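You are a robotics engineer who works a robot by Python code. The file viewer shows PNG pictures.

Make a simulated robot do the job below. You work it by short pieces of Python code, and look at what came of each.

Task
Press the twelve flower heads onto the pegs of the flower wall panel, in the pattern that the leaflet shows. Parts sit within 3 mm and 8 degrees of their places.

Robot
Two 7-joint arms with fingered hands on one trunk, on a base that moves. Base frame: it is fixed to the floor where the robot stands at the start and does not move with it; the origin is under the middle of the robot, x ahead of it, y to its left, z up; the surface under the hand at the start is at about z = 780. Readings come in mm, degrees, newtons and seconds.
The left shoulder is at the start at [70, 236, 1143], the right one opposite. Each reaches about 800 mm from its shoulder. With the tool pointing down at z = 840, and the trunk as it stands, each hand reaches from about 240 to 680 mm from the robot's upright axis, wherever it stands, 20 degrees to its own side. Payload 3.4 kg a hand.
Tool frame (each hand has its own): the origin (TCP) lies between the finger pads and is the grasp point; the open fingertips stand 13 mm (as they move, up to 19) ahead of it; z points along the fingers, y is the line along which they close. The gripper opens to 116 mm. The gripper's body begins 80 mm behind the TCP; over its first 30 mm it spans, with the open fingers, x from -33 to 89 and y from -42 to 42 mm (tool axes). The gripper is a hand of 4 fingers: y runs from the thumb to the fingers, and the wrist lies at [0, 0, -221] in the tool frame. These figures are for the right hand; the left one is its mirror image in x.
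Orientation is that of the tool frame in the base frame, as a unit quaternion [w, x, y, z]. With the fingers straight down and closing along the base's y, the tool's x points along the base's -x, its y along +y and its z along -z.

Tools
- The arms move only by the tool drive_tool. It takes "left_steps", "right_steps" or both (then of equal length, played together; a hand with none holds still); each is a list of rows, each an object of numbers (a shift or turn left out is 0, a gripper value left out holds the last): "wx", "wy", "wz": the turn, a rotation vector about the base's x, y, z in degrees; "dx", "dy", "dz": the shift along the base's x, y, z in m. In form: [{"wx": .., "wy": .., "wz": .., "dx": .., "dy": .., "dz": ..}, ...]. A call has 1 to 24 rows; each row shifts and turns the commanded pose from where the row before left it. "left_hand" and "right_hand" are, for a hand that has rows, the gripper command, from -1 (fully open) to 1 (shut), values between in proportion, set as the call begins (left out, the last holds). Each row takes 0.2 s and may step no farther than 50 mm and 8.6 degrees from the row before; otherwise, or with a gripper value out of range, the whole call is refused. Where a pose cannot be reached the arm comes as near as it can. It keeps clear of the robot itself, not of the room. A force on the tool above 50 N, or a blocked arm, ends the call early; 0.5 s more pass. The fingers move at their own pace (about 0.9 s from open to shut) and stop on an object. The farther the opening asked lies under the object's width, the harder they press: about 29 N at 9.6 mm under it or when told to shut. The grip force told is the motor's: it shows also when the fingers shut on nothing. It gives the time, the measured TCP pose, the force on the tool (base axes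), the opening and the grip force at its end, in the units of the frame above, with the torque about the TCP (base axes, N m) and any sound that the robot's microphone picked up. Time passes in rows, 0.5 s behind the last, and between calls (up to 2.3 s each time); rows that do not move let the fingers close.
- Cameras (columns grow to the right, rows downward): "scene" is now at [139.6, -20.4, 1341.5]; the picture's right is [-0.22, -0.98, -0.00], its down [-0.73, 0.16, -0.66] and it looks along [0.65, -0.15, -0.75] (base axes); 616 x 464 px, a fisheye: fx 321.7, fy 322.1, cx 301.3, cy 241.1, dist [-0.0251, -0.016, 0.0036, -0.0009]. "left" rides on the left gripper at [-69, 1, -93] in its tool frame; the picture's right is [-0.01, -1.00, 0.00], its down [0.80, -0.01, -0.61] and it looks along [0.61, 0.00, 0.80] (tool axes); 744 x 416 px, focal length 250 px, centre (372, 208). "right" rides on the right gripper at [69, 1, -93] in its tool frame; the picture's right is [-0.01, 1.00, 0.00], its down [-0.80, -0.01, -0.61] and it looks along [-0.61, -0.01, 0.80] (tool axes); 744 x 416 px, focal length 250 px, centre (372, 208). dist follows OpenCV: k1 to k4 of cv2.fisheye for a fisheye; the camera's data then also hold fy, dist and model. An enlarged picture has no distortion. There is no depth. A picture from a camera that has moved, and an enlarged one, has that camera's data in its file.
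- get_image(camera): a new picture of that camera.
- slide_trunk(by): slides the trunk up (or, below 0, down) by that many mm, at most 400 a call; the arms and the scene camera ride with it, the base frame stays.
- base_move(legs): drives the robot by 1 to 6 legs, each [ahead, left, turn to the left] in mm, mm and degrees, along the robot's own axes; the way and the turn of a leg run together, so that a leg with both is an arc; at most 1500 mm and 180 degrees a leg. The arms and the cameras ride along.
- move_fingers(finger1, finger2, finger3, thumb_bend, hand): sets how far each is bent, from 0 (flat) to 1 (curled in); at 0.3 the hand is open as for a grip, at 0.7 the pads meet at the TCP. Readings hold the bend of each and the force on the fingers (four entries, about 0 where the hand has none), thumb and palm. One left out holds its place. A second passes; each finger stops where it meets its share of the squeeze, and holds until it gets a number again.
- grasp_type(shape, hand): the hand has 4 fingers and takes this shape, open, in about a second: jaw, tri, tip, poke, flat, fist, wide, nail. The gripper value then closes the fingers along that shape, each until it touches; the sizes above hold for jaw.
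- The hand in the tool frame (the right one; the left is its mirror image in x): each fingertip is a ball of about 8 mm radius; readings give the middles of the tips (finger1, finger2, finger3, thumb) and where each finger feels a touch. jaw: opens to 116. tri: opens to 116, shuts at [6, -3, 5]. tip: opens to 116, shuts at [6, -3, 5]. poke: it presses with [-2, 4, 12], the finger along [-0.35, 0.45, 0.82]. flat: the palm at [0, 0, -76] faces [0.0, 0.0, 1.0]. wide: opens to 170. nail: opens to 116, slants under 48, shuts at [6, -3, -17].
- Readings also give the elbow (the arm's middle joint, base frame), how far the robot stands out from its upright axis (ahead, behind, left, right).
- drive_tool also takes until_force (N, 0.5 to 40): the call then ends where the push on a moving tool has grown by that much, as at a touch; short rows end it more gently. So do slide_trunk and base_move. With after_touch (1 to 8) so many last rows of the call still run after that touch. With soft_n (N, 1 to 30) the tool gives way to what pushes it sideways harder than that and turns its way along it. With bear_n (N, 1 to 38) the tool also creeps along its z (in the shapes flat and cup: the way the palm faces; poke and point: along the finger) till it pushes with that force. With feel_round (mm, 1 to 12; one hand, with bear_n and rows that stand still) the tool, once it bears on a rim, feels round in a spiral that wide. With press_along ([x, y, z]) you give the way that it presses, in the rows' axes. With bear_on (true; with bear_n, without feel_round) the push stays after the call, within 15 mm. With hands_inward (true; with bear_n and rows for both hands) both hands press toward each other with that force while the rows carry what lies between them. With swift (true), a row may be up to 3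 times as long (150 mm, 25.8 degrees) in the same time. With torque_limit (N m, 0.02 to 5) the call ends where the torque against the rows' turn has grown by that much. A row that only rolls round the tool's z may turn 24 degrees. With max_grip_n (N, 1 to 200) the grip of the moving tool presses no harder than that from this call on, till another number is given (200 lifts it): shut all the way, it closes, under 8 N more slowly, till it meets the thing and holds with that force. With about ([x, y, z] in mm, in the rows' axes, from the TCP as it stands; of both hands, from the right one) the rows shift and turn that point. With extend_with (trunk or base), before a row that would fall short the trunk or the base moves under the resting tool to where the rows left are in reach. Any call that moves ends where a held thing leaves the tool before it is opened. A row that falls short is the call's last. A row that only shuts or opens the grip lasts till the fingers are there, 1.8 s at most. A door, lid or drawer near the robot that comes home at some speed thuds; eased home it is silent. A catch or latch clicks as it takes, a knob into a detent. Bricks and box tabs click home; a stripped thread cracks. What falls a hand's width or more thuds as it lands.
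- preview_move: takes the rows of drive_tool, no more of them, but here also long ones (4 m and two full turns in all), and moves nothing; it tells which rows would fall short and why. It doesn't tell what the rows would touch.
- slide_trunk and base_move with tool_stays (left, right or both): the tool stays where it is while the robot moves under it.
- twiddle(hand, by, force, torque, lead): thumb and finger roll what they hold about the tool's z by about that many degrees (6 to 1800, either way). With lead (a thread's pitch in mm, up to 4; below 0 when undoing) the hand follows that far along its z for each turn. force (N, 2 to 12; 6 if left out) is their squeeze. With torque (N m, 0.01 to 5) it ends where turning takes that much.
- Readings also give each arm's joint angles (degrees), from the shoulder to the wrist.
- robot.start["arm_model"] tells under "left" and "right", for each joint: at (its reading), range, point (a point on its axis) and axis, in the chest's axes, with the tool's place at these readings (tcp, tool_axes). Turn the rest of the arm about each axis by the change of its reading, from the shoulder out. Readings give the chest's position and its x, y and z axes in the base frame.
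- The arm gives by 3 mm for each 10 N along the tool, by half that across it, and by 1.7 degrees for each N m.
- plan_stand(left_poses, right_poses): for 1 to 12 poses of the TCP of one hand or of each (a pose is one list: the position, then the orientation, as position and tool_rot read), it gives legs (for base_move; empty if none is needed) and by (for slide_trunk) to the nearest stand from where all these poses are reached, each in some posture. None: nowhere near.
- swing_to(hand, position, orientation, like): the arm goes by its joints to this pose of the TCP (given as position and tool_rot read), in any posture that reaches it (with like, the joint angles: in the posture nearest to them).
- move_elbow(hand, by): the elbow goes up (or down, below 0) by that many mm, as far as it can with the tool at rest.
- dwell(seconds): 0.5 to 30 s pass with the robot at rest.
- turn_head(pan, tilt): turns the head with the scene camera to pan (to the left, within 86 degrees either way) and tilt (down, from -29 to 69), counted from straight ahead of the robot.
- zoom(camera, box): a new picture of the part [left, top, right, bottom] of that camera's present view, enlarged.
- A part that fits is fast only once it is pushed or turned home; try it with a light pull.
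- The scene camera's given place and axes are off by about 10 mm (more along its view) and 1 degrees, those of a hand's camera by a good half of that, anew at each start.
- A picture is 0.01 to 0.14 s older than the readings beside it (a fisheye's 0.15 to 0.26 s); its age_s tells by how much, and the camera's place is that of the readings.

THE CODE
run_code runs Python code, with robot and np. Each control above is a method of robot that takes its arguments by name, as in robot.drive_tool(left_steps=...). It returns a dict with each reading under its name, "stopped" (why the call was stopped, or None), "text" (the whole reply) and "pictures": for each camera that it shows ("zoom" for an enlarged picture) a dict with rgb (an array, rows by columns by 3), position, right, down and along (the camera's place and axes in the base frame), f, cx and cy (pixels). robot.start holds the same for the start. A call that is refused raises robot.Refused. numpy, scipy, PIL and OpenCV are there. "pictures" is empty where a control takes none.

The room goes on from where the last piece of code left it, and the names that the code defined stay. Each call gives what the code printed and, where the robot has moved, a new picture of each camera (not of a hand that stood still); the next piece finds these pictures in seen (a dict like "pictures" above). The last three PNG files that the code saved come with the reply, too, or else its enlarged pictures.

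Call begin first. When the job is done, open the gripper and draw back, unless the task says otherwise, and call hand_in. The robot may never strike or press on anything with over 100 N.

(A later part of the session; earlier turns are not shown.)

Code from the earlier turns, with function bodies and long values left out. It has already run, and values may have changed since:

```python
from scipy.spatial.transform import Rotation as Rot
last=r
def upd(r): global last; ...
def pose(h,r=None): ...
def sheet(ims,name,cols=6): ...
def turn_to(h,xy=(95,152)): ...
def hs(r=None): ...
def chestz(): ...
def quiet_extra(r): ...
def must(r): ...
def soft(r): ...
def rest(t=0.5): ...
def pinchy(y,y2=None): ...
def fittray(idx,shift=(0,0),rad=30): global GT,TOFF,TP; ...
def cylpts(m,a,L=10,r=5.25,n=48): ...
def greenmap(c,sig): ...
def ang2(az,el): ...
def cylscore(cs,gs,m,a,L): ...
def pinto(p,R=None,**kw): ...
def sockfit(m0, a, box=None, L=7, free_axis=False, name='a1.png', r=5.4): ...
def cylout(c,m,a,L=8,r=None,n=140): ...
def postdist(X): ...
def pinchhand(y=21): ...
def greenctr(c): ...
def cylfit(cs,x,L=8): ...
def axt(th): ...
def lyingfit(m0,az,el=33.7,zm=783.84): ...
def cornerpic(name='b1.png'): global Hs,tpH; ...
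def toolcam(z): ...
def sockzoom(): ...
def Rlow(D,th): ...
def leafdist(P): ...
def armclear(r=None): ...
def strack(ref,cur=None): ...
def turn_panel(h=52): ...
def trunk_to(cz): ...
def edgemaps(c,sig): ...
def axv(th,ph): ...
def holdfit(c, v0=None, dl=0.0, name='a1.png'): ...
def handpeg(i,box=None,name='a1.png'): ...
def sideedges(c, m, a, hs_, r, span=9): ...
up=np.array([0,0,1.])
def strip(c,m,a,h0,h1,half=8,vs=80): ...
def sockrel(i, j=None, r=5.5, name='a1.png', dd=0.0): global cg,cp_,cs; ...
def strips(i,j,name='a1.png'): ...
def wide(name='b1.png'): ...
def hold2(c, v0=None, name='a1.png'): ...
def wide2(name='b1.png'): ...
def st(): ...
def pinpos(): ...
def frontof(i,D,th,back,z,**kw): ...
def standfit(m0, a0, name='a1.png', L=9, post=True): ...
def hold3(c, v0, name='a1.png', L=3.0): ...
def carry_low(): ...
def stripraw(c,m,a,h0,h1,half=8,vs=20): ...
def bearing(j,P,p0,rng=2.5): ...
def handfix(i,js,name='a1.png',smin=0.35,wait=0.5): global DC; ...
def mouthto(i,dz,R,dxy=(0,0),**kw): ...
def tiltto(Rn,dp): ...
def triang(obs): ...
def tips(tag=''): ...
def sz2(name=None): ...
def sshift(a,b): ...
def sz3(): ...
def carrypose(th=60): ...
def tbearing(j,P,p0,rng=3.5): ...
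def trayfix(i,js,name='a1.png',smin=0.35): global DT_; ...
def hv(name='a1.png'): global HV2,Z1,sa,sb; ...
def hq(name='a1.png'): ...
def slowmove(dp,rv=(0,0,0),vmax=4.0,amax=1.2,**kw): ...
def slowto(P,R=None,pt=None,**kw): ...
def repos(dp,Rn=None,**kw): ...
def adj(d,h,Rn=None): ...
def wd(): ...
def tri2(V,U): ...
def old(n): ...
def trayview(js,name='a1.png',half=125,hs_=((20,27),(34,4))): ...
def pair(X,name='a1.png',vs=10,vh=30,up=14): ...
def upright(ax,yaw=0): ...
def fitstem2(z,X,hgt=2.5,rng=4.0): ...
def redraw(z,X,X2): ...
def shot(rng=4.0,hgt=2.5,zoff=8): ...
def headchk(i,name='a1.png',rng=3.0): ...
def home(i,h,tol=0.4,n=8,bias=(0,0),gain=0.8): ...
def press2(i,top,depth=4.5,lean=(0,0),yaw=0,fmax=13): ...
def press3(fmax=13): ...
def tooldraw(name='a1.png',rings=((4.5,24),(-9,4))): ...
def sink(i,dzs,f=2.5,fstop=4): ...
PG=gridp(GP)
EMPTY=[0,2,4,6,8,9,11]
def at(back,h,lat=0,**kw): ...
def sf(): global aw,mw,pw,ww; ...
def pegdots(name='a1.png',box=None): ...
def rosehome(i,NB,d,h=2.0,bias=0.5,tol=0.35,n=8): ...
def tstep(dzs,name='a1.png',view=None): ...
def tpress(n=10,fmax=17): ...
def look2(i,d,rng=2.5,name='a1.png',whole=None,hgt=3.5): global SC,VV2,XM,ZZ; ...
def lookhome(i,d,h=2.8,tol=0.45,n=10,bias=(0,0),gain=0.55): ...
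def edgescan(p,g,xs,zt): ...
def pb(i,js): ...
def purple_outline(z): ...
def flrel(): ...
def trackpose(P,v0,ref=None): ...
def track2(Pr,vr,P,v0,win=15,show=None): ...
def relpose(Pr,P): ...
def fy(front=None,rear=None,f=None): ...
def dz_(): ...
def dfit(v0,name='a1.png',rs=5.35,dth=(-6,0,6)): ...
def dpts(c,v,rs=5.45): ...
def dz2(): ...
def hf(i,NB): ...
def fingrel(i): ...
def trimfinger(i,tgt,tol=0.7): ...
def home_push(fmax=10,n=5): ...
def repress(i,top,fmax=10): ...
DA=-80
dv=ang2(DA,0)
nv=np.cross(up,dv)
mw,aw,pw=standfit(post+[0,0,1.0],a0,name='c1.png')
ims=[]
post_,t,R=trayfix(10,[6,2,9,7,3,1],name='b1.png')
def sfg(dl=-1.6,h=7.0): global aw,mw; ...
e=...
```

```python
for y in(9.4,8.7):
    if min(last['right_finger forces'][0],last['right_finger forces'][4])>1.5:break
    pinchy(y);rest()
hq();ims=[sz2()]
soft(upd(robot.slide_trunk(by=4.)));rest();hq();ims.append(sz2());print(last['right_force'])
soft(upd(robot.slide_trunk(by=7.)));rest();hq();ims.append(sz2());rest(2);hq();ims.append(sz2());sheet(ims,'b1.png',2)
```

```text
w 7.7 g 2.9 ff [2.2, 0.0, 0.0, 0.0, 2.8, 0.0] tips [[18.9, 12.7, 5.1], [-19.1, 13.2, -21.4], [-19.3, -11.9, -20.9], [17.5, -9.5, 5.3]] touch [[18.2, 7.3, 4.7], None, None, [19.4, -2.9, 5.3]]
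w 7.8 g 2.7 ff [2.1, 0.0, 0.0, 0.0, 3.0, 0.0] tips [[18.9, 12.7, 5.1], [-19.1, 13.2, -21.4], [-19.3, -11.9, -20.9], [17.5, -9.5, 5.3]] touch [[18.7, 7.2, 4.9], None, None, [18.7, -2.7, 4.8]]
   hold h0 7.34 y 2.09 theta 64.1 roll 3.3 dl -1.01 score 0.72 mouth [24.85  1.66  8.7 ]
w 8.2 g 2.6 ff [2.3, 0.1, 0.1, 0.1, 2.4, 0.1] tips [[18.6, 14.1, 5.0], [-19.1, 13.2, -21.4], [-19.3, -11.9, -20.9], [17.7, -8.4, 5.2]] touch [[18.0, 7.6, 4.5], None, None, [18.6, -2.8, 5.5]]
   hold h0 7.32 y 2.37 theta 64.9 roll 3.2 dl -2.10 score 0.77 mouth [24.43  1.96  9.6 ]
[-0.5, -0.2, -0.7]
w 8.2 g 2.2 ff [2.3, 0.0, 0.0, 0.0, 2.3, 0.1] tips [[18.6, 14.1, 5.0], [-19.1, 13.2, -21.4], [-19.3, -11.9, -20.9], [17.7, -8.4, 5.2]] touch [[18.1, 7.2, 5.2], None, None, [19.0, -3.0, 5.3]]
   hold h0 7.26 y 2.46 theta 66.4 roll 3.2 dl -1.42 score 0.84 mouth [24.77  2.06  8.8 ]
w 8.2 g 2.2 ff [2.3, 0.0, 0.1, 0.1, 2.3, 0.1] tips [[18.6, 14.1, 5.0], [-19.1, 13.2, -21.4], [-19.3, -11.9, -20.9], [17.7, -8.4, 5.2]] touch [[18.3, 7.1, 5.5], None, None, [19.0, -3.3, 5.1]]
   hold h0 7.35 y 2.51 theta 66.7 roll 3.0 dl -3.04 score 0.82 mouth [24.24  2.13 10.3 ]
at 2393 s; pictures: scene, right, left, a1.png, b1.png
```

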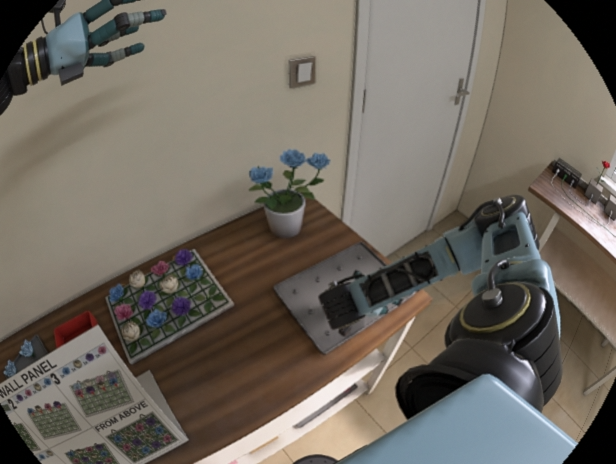

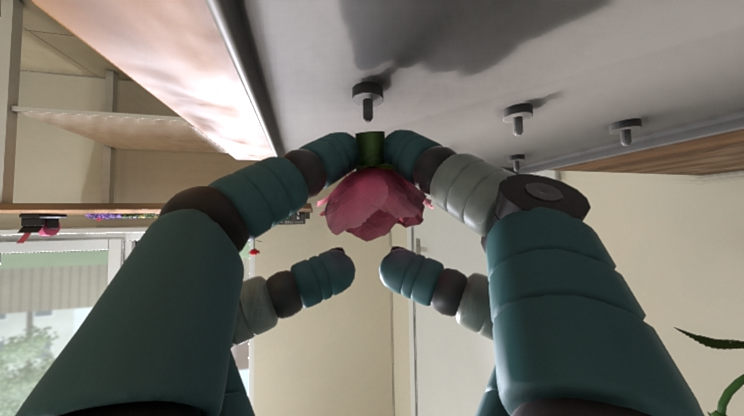

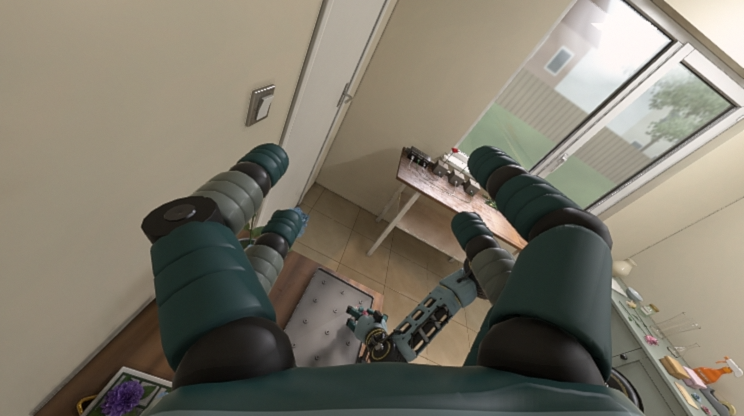

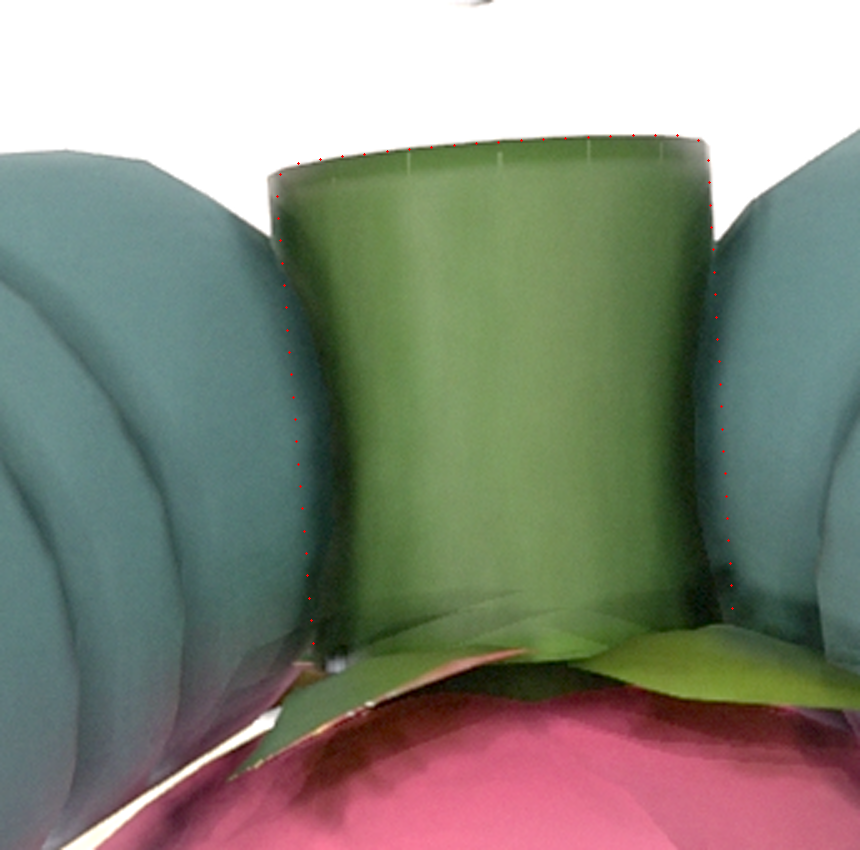

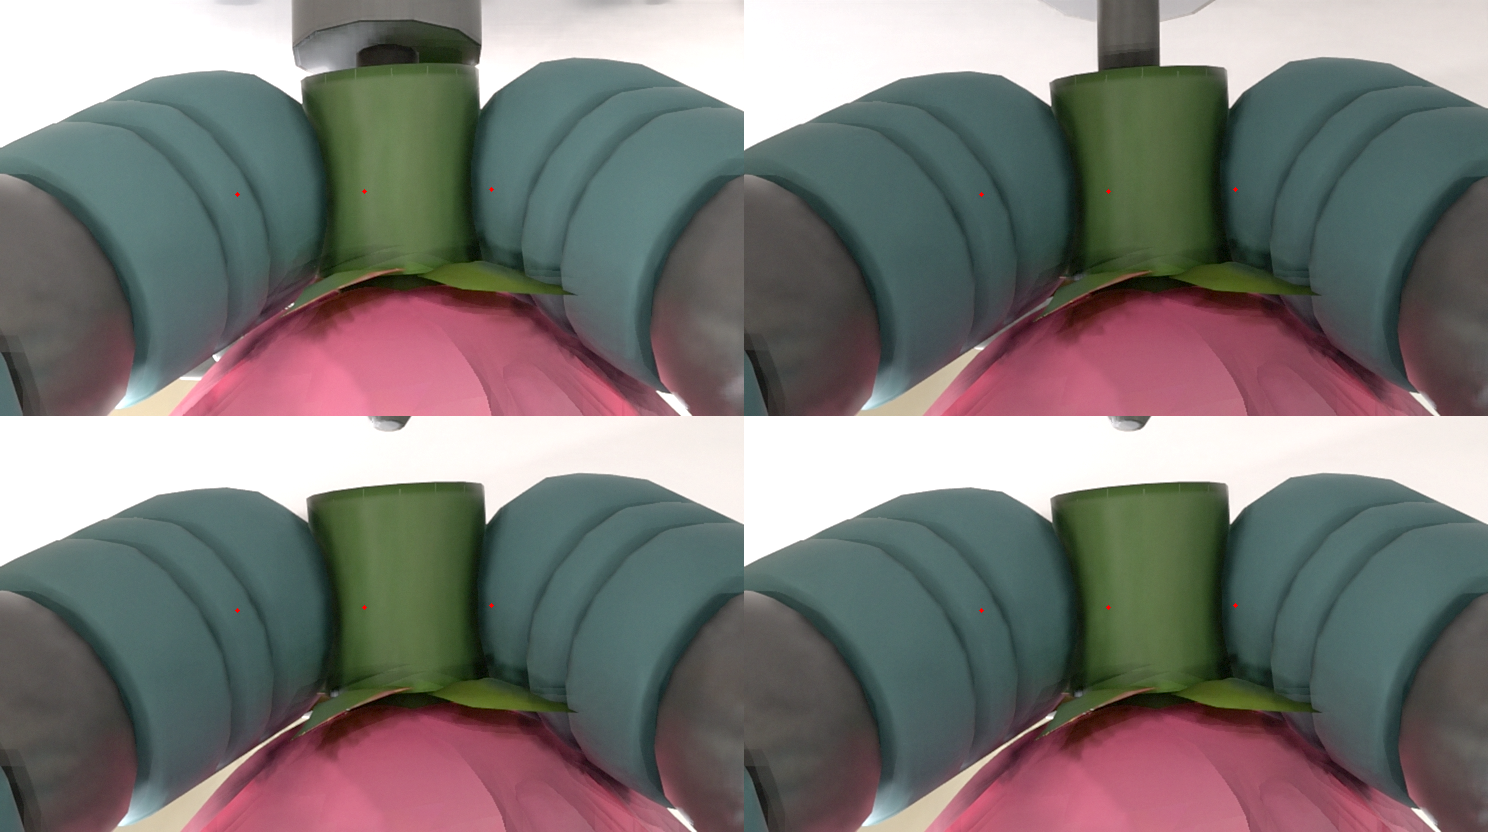

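```python
EMPTY.append(10);sb=np.array([24.95,2.1,8.4]);HV2=np.array([7.3,2.45,66,3.1,-0.8])
soft(upd(robot.slide_trunk(by=32.)));hs()
slowto([480,-315,838],Rlow(-50,55),pt=sb,amax=1.5);hs();print(last['right_joint angles'])
slowto([516,-330,845],Rlow(-20,66),pt=sb,amax=1.5);HV2[4]=-0.8;hq();print(last['right_joint angles'],pinpos(),chestz())
```

```text
w 8.2 g 2.6 ff [2.3, 0.0, 0.0, 0.0, 2.3, 0.0] tips [[18.6, 14.1, 5.0], [-19.1, 13.2, -21.4], [-19.3, -11.9, -20.9], [17.7, -8.4, 5.2]] touch [[18.4, 7.7, 4.6], None, None, [18.2, -2.8, 5.1]]
w 8.1 g 2.3 ff [2.3, 0.0, 0.0, 0.0, 2.3, 0.0] tips [[18.6, 14.1, 5.0], [-19.1, 13.2, -21.4], [-19.3, -11.9, -20.9], [18.3, -8.4, 4.1]] touch [[17.8, 6.6, 4.7], None, None, [18.6, -3.0, 4.8]]
[39.4, 84.0, -95.1, 120.4, -5.2, -77.5, 42.9]
w 8.1 g 2.3 ff [2.3, 0.0, 0.0, 0.1, 2.4, 0.0] tips [[18.6, 14.1, 5.0], [-19.1, 13.2, -21.4], [-19.3, -11.9, -20.9], [18.3, -8.4, 4.1]] touch [[17.9, 6.8, 4.7], None, None, [18.3, -2.9, 5.4]]
   hold h0 7.15 y 2.58 theta 71.0 roll 2.1 dl -1.71 score 0.85 mouth [24.9   2.32  8.54]
   (mirror theta 68.5)
[34.3, 90.5, -98.3, 112.0, -43.8, -56.3, 53.3] [ 515.38 -331.28  852.55] 1250.7
at 2409 s; pictures: scene, right, left, a1.png
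```

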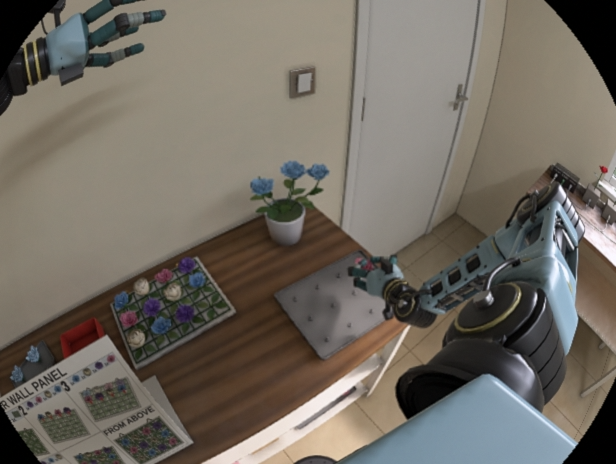

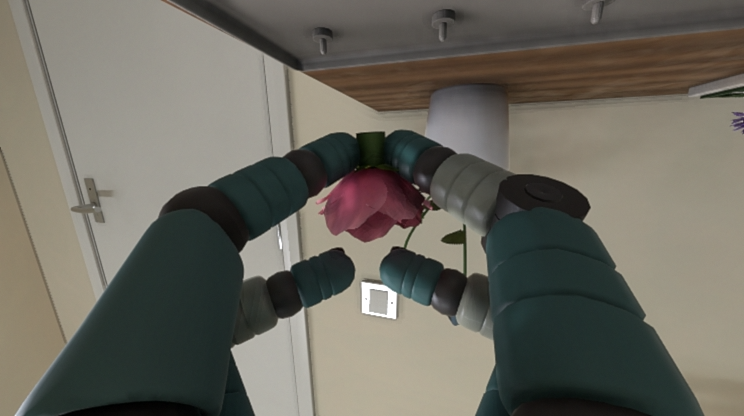

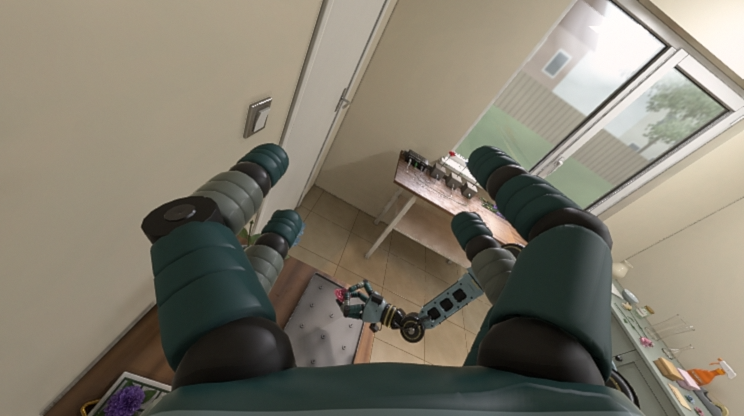

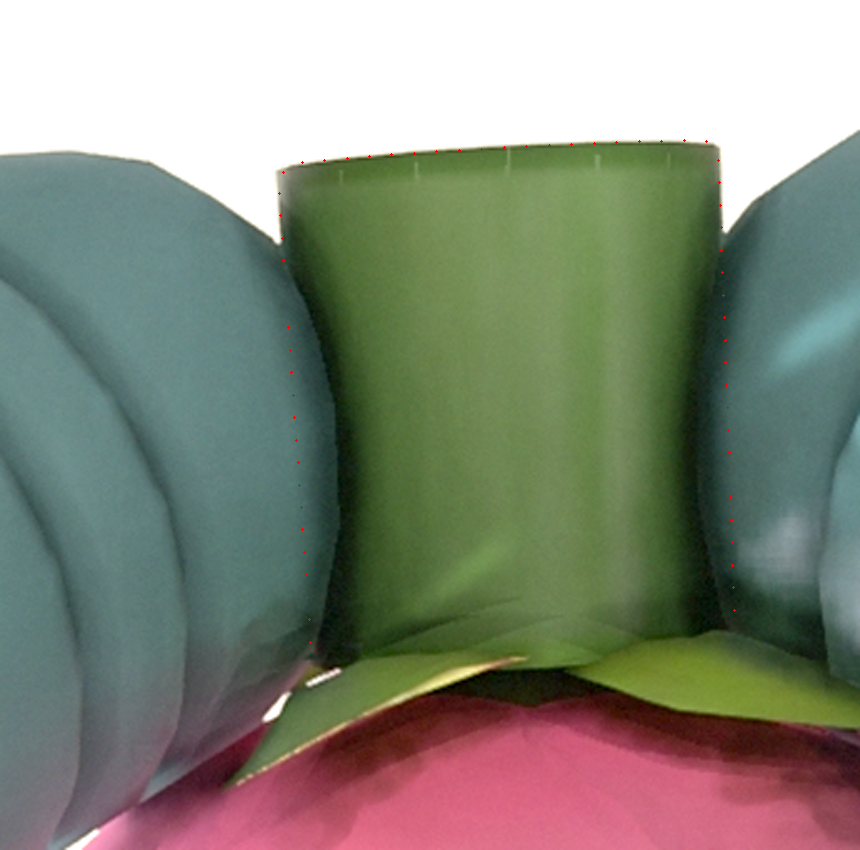

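```python
soft(upd(robot.slide_trunk(by=12.)))
soft(turn_to(25,xy=(25,153)));print(pinpos());hs()
soft(turn_to(45,xy=(25,79)));print(pinpos());HV2[4]=-0.8;hq();armclear()
upd(robot.turn_head(pan=-52,tilt=45));print((pose('right')[1].apply([0,0,1])))
```

```text
base [32.4, 151.6, 24.9] None ['right_touch: [[18.4, 6.6, 4.7], -, -, [18.1, -2.2, 4.9]]']
[ 598.8  -137.73  864.15]
w 8.1 g 2.3 ff [2.4, 0.1, 0.0, 0.1, 2.3, 0.0] tips [[18.6, 14.1, 5.0], [-19.1, 13.2, -21.4], [-19.3, -11.9, -20.9], [18.3, -8.4, 4.1]] touch [[18.4, 6.6, 4.7], None, None, [18.1, -2.2, 4.9]]
base [25.5, 84.4, 44.6] None ['right_touch: [[17.5, 6.9, 4.3], -, -, [18.1, -1.8, 5.1]]']
[658.66   4.32 864.04]
w 8.1 g 2.5 ff [2.2, 0.0, 0.0, 0.1, 2.2, 0.1] tips [[18.6, 14.1, 5.0], [-19.1, 13.2, -21.4], [-19.3, -11.9, -20.9], [18.3, -8.4, 4.1]] touch [[17.5, 6.9, 4.3], None, None, [18.1, -1.8, 5.1]]
   hold h0 7.26 y 2.59 theta 68.3 roll 2.0 dl -3.53 score 0.82 mouth [24.14  2.33 10.56]
   elbow [ 440.5 -224.2 1239.6] wrist [475. -70. 974.] forearm-leaflet 297 joints [34.9, 91.0, -98.5, 112.5, -43.7, -56.0, 52.9]
[ 0.85  0.34 -0.41]
at 2416 s; pictures: scene, right, left, a1.png
```

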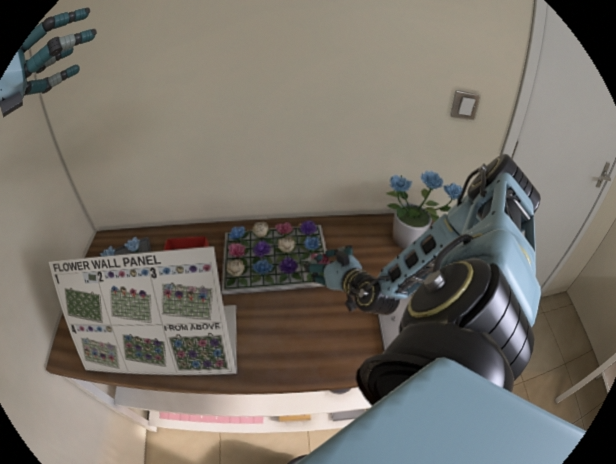

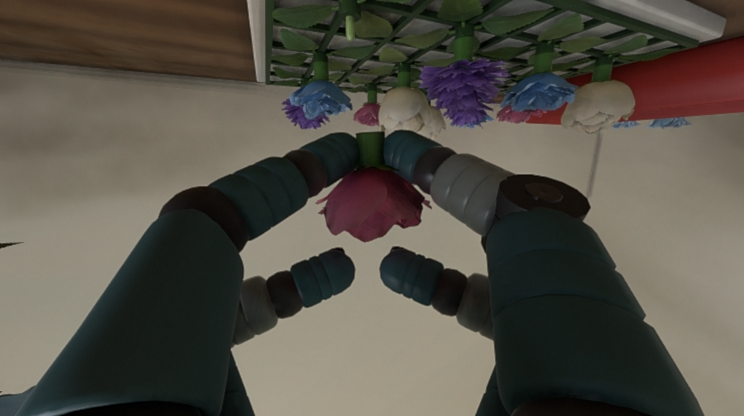

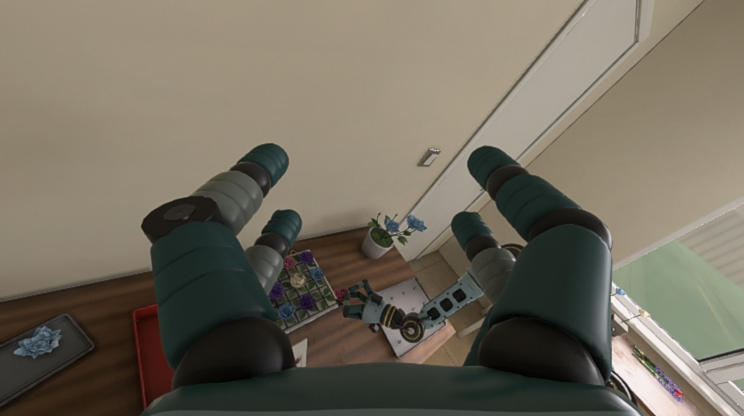

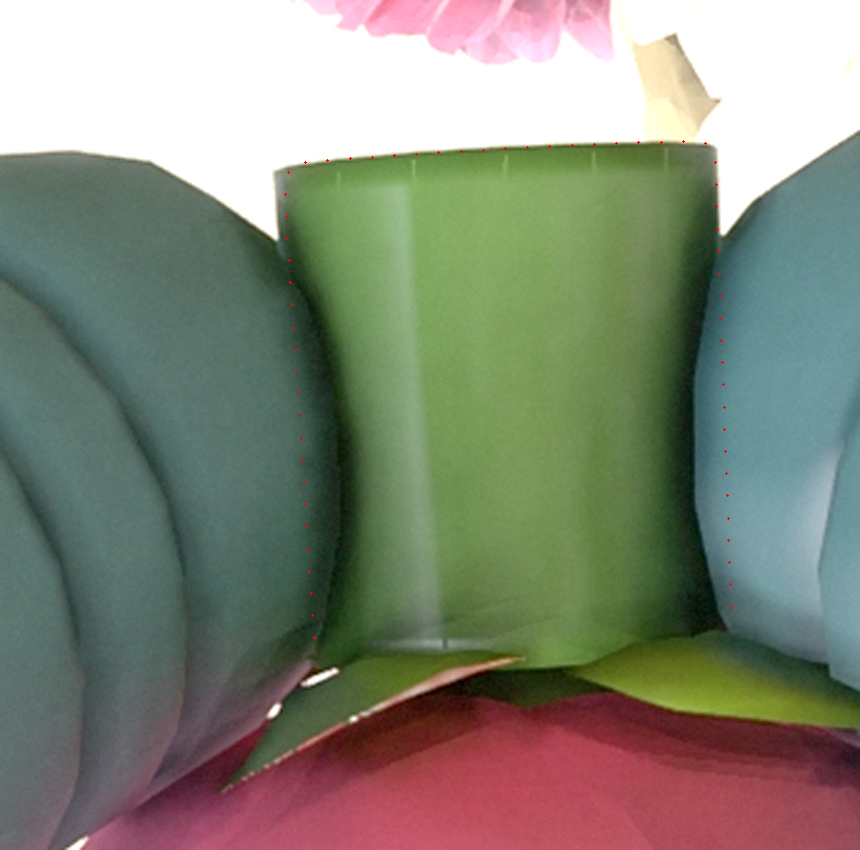

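```python
i=11;DP=28;dv=ang2(DP,0);nv=np.cross(up,dv);DC=np.array([1.0,2.0,1.8])
sb0=np.array([25.12,2.2,8.3]);sa0=axv(68.3,2.0);sb=sb0.copy()
R0=Rlow(DP,68);a=R0.apply(sa0);R11=Rot.from_rotvec(np.cross(a,up)*0.8)*R0
slowto(PG[i]-DC+[0,0,26],R11,pt=sb0,vmax=3);hs();armclear()
soft(upd(robot.slide_trunk(by=-18.)));rest();HV2[4]=-0.8;hq('b1.png');sb=sb0.copy()
NB=[10,9,7,6,3,2,5];hf(11,NB);d=hf(11,NB)
```

```text
w 8.1 g 2.0 ff [2.2, 0.1, 0.0, 0.0, 2.2, 0.1] tips [[18.6, 14.1, 5.0], [-19.1, 13.2, -21.4], [-19.3, -11.9, -20.9], [18.3, -8.4, 4.1]] touch [[18.0, 7.5, 4.5], None, None, [18.1, -2.7, 5.5]]
   elbow [ 447.2 -210.4 1220.3] wrist [523. -89. 947.] forearm-leaflet 308 joints [34.5, 85.8, -97.7, 98.1, -56.6, -48.4, 65.9]
w 8.1 g 2.4 ff [2.2, 0.1, 0.1, 0.0, 2.1, 0.1] tips [[18.6, 14.1, 5.0], [-19.1, 13.2, -21.4], [-19.3, -11.9, -20.9], [18.3, -8.4, 4.1]] touch [[18.5, 7.5, 4.9], None, None, [17.7, -3.2, 4.9]]
   hold h0 7.29 y 2.18 theta 71.3 roll -1.1 dl -1.77 score 0.67 mouth [25.04  2.33  8.61]
   (mirror theta 68.2)
   bearings [(11, -0.36, 0.84), (10, -0.5, 0.82), (9, -0.44, 0.93), (7, -0.24, 0.86), (6, 0.04, 0.82), (3, -0.1, 0.92), (2, -0.2, 0.94), (5, -0.4, 0.82)] res [ 0.    0.04  0.01  0.05 -0.36  0.02  0.    0.05] e [-0.61  0.19 -0.1 ] tops [-0.4, None, None, None, None, None, None, None]
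   MOUTH rel tip [-1.85 -1.27  7.24] along -2.23 left -0.24 DC [0.44 2.1  2.2 ]
   bearings [(11, -0.02, 0.84), (10, 0.04, 0.82), (9, 0.1, 0.93), (7, -0.0, 0.88), (6, 0.46, 0.83), (3, 0.1, 0.93), (2, 0.16, 0.94), (5, 0.1, 0.81)] res [ 0.01  0.02  0.03  0.05 -0.37  0.02 -0.01  0.05] e [-0.03  0.11 -0.1 ] tops [-0.45, None, None, None, None, None, None, None]
   MOUTH rel tip [-1.83 -1.24  7.29] along -2.20 left -0.23 DC [0.46 2.12 2.25]
at 2423 s; pictures: scene, right, left, b1.png, c1.png
```

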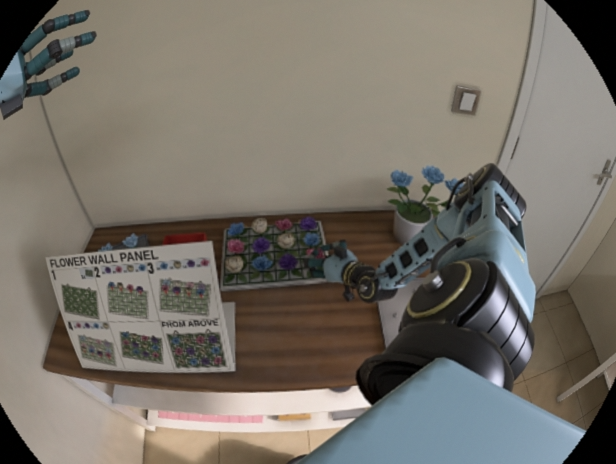

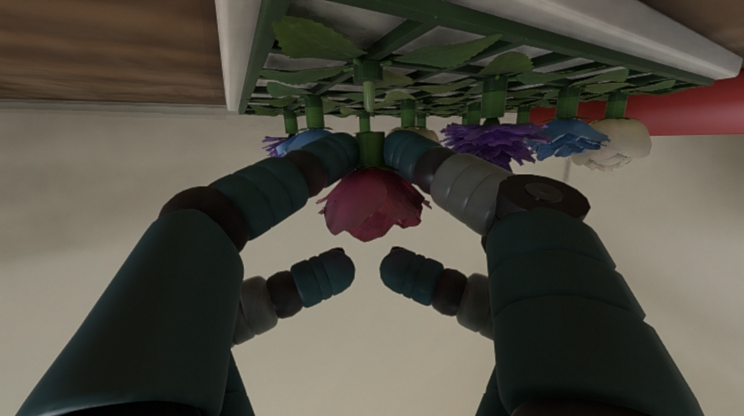

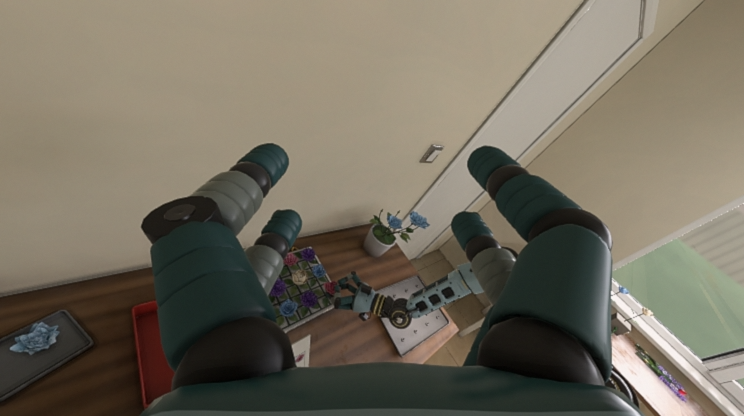

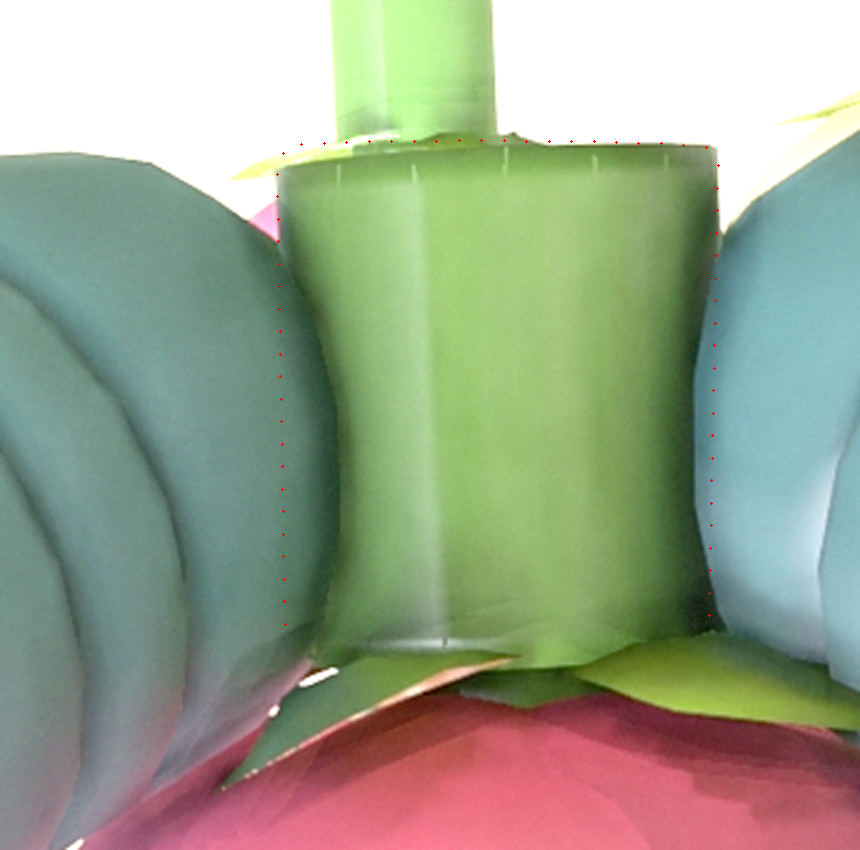

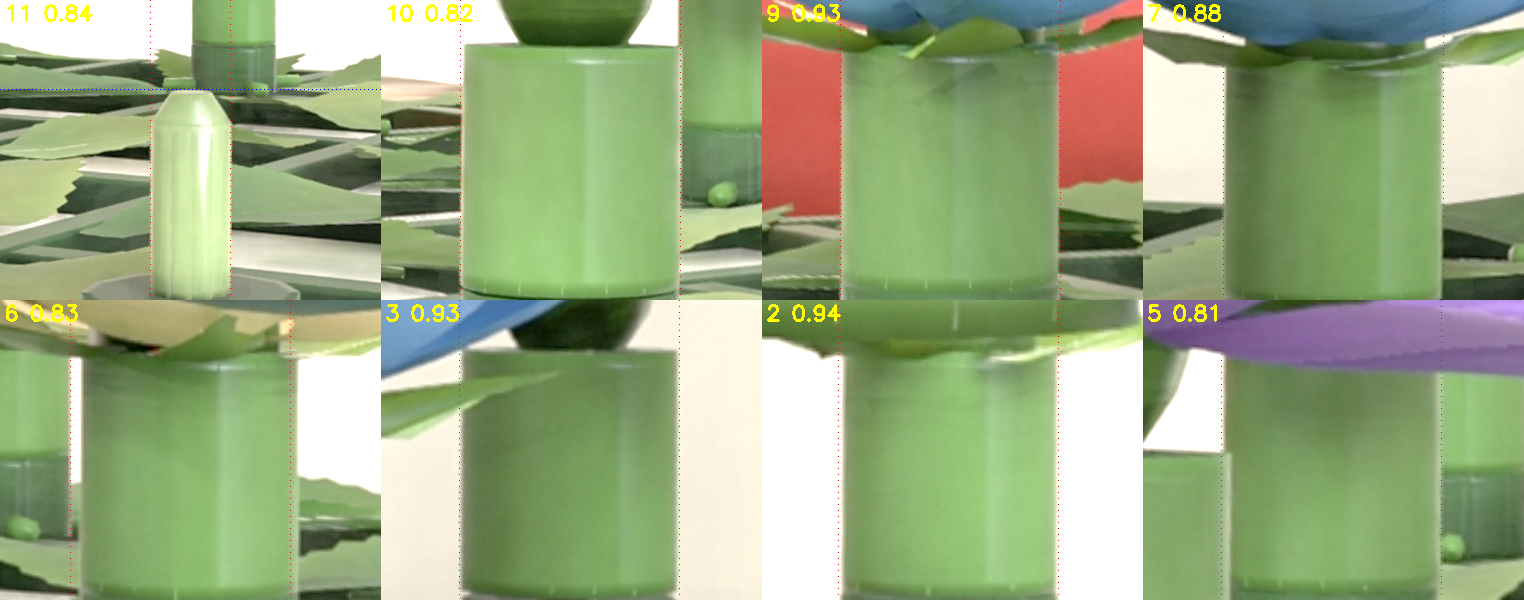

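```python
NB=[10,9,7,3,2,5]
for k in range(8):
    e=np.array([d[0],d[1],0])-1.1*dv
    if abs(e@dv)<0.33 and abs(e@nv)<0.33:break
    assert np.linalg.norm(e)<4.5
    slowmove(-0.85*e,vmax=1.0);rest();DC[:2]=[0.6,2.0];hf(11,NB);d=hf(11,NB);print('---')
hs();wide('a1.png')
```

```text
bearings [(11, 0.34, 0.83), (10, 0.24, 0.81), (9, 0.3, 0.93), (7, 0.56, 0.84), (3, 0.8, 0.92), (2, 0.74, 0.94), (5, 0.24, 0.77)] res [ 0.01 -0.02 -0.06  0.02 -0.05 -0.07  0.21] e [-0.36 -0.36 -0.2 ] tops [0.05, None, None, None, None, None, None]
   MOUTH rel tip [0.07 0.74 6.77] along 0.40 left 0.62 DC [0.33 1.47 1.75]
   bearings [(11, 0.02, 0.85), (10, 0.1, 0.79), (9, 0.3, 0.93), (7, 0.1, 0.86), (3, 0.3, 0.93), (2, 0.36, 0.95), (5, 0.1, 0.82)] res [-0.    0.   -0.08  0.03 -0.04 -0.07  0.17] e [-0.08  0.13 -0.17] tops [-0.0, None, None, None, None, None, None]
   MOUTH rel tip [0.07 0.7  6.82] along 0.39 left 0.59 DC [0.33 1.44 1.8 ]
---
   bearings [(11, 1.04, 0.84), (10, 1.2, 0.74), (9, 1.4, 0.92), (7, 1.16, 0.88), (3, 1.4, 0.94), (2, 1.56, 0.95), (5, 1.4, 0.88)] res [ 0.    0.   -0.06  0.02 -0.04 -0.04  0.11] e [ 0.52 -0.56 -0.31] tops [0.35, None, None, None, None, None, None]
   MOUTH rel tip [ 1.25 -0.26  6.74] along 0.99 left -0.81 DC [1.27 1.17 1.45]
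   bearings [(11, -0.02, 0.85), (10, 0.14, 0.72), (9, 0.4, 0.92), (7, 0.16, 0.86), (3, 0.46, 0.93), (2, 0.54, 0.95), (5, 0.36, 0.87)] res [-0.    0.   -0.04  0.04 -0.04 -0.07  0.09] e [-0.19  0.27 -0.31] tops [0.35, None, None, None, None, None, None]
   MOUTH rel tip [ 1.21 -0.27  6.74] along 0.94 left -0.81 DC [1.23 1.17 1.45]
---
   bearings [(11, -0.78, 0.82), (10, -0.7, 0.78), (9, -0.4, 0.96), (7, -0.6, 0.86), (3, -0.4, 0.91), (2, -0.4, 0.94), (5, -0.6, 0.93)] res [-0.    0.03 -0.08  0.01 -0.01 -0.06  0.11] e [-0.63  0.77 -0.2 ] tops [-0.9, None, None, None, None, None, None]
   MOUTH rel tip [1.02 0.75 7.13] along 1.25 left 0.18 DC [0.06 2.6  2.7 ]
   bearings [(11, 0.02, 0.83), (10, 0.1, 0.79), (9, 0.34, 0.96), (7, 0.1, 0.87), (3, 0.3, 0.92), (2, 0.36, 0.94), (5, 0.2, 0.92)] res [-0.01  0.02 -0.08  0.03 -0.03 -0.05  0.11] e [-0.06  0.16 -0.19] tops [-0.9, None, None, None, None, None, None]
   MOUTH rel tip [1.05 0.74 7.13] along 1.27 left 0.17 DC [0.09 2.6  2.7 ]
---
w 8.1 g 2.1 ff [2.2, 0.1, 0.0, 0.1, 2.2, 0.0] tips [[18.6, 14.1, 5.0], [-19.1, 13.2, -21.4], [-19.3, -11.9, -20.9], [18.3, -8.4, 4.1]] touch [[18.4, 6.7, 4.6], None, None, [18.3, -3.0, 5.0]]
at 2427 s; pictures: scene, c1.png, a1.png
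```

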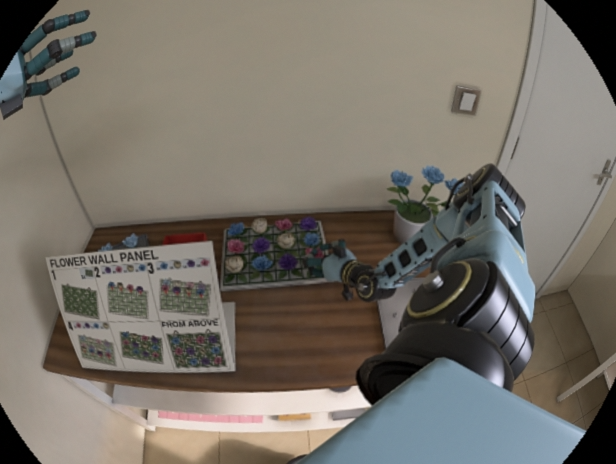

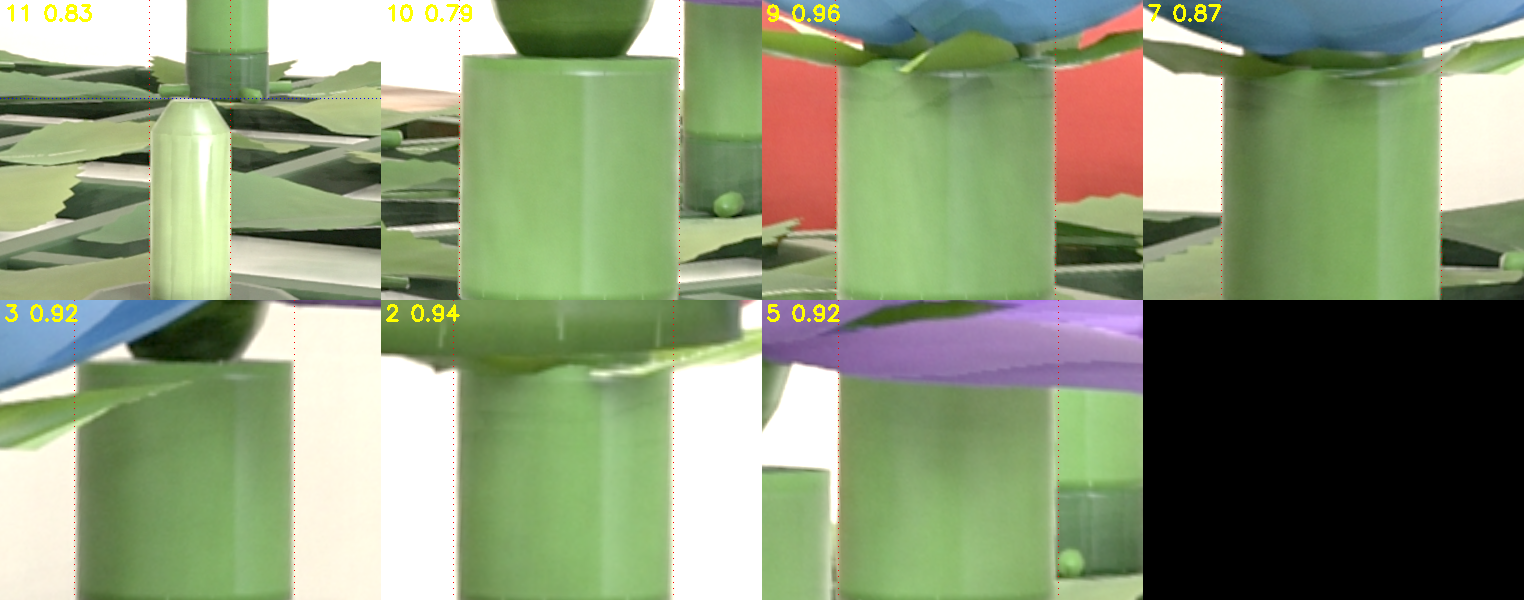

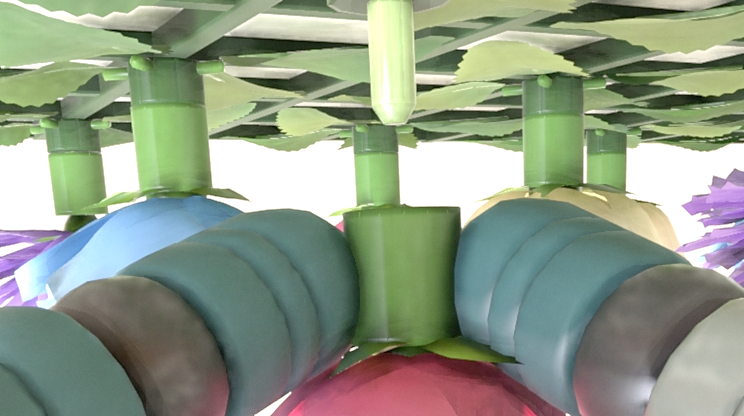

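```python
soft(upd(robot.slide_trunk(by=-5.5)));rest();d=hf(11,NB)
ims=[]
for dz in(-1.8,-1.1,-1.1,-1.1):
    soft(upd(robot.slide_trunk(by=dz)));r=rest();f=r['right_finger forces'];print(dz,r['right_mean force'],f,quiet_extra(r));ims.append(wd())
    if r['right_mean force'][2]>1.7 or f[0]+f[4]<2.5 or f[1]+f[2]>0.8:break
sheet(ims,'a1.png',2);wide2('b1.png')
```

```text
bearings [(11, 0.32, 0.78), (10, 1.0, 0.74), (9, 1.5, 0.98), (7, 0.26, 0.95), (3, 0.4, 0.95), (2, 0.84, 0.87), (5, 1.16, 0.91)] res [ 0.    0.01 -0.07  0.01 -0.02 -0.04  0.1 ] e [ 1.13  0.59 -0.32] tops [-0.1, None, None, None, None, None, None]
   MOUTH rel tip [1.05 0.48 1.69] along 1.15 left -0.06 DC [1.37 2.9  1.9 ]
-1.8 [0.15, 0.02, -0.41] [2.2, 0.1, 0.1, 0.0, 2.2, 0.1] []
-1.1 [0.16, -0.69, 0.46] [2.1, 0.1, 0.0, 0.0, 2.7, 0.0] []
-1.1 [0.33, -0.49, 0.49] [2.2, 0.0, 0.1, 0.1, 2.5, 0.0] []
-1.1 [0.25, -0.65, 1.74] [2.2, 0.1, 0.0, 0.1, 2.7, 0.0] []
at 2434 s; pictures: scene, right, left, c1.png, a1.png, b1.png
```

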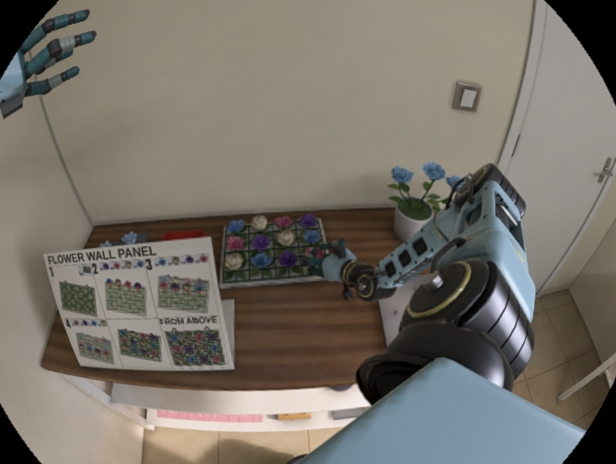

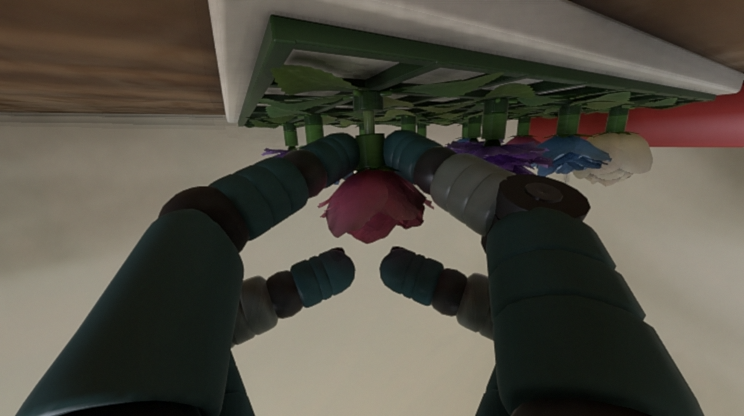

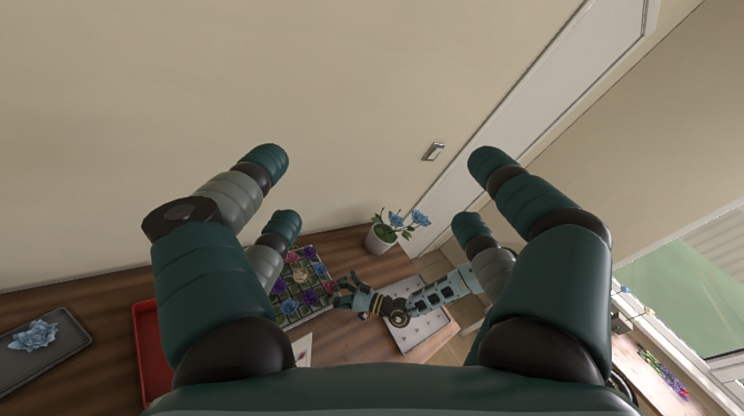

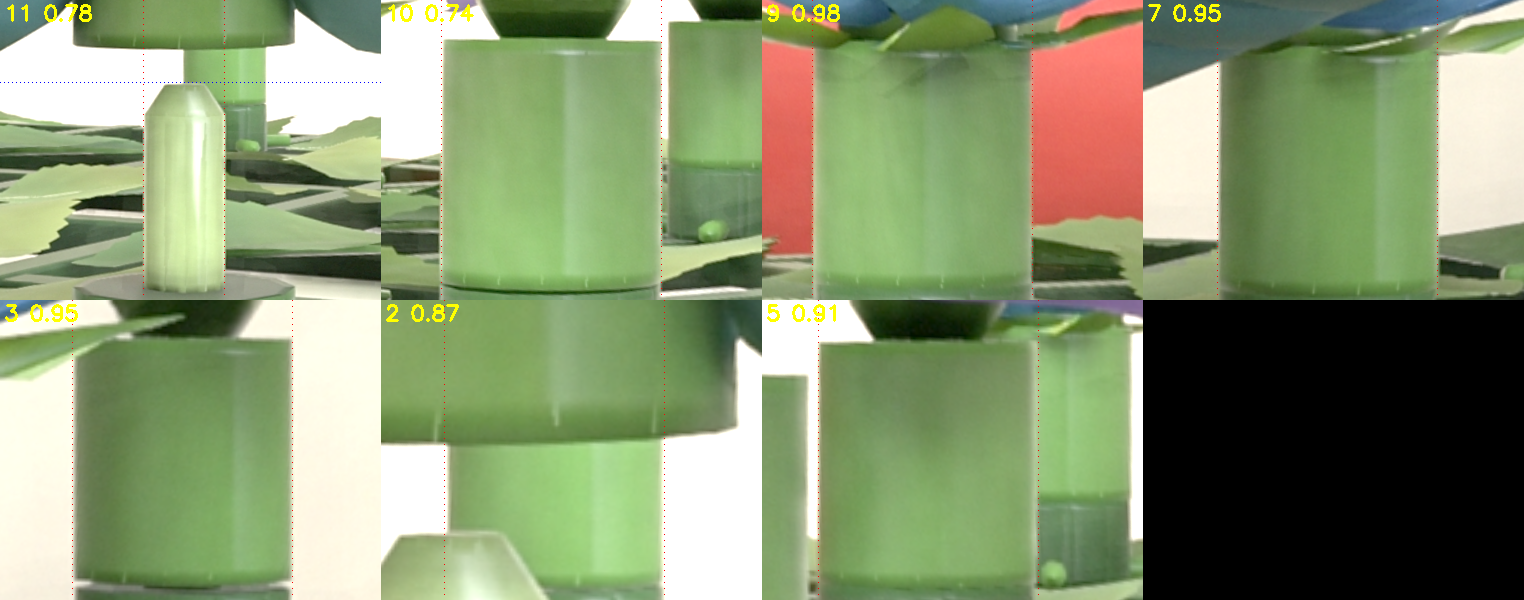

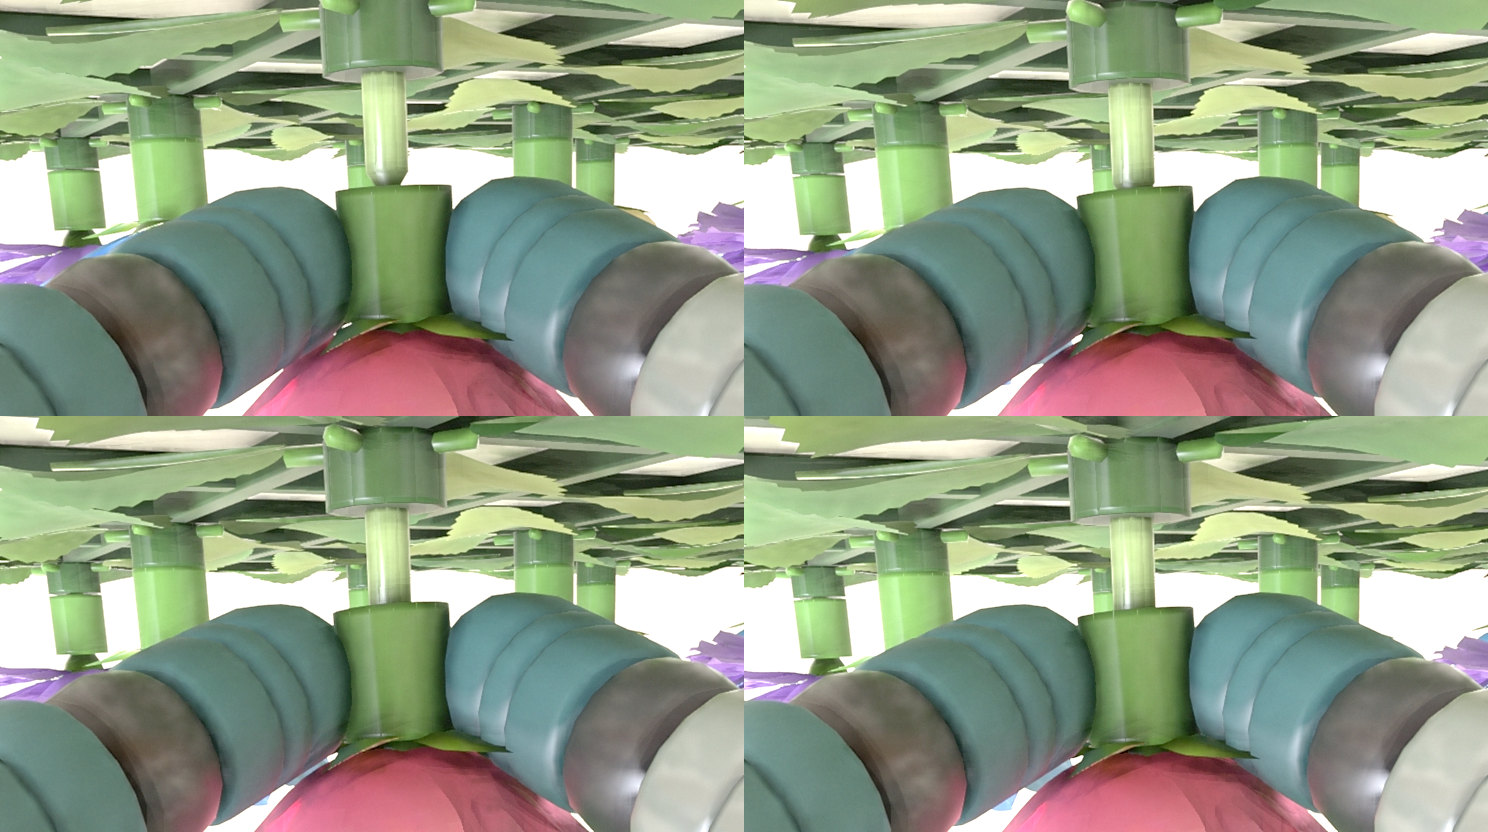

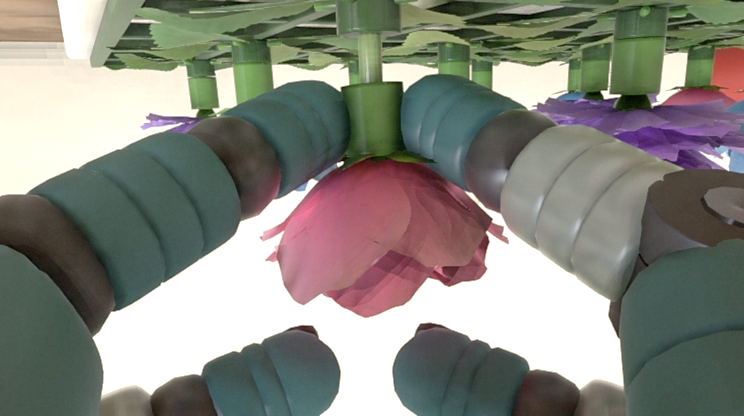

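```python
ims=[]
for dz in(-1.0,-1.0):
    soft(upd(robot.slide_trunk(by=dz)));r=rest();f=r['right_finger forces'];print(dz,r['right_mean force'],f,quiet_extra(r));ims.append(wd())
    if r['right_mean force'][2]>3.2 or f[0]+f[4]<2.5 or f[1]+f[2]>0.8:break
sheet(ims,'a1.png',2);wide2('b1.png')
```

```text
-1.0 [-0.14, -0.65, 2.17] [2.1, 0.0, 0.0, 0.0, 3.0, 0.0] []
-1.0 [0.27, -0.55, 2.76] [2.2, 0.0, 0.1, 0.0, 2.8, 0.0] []
at 2437 s; pictures: scene, a1.png, b1.png
```

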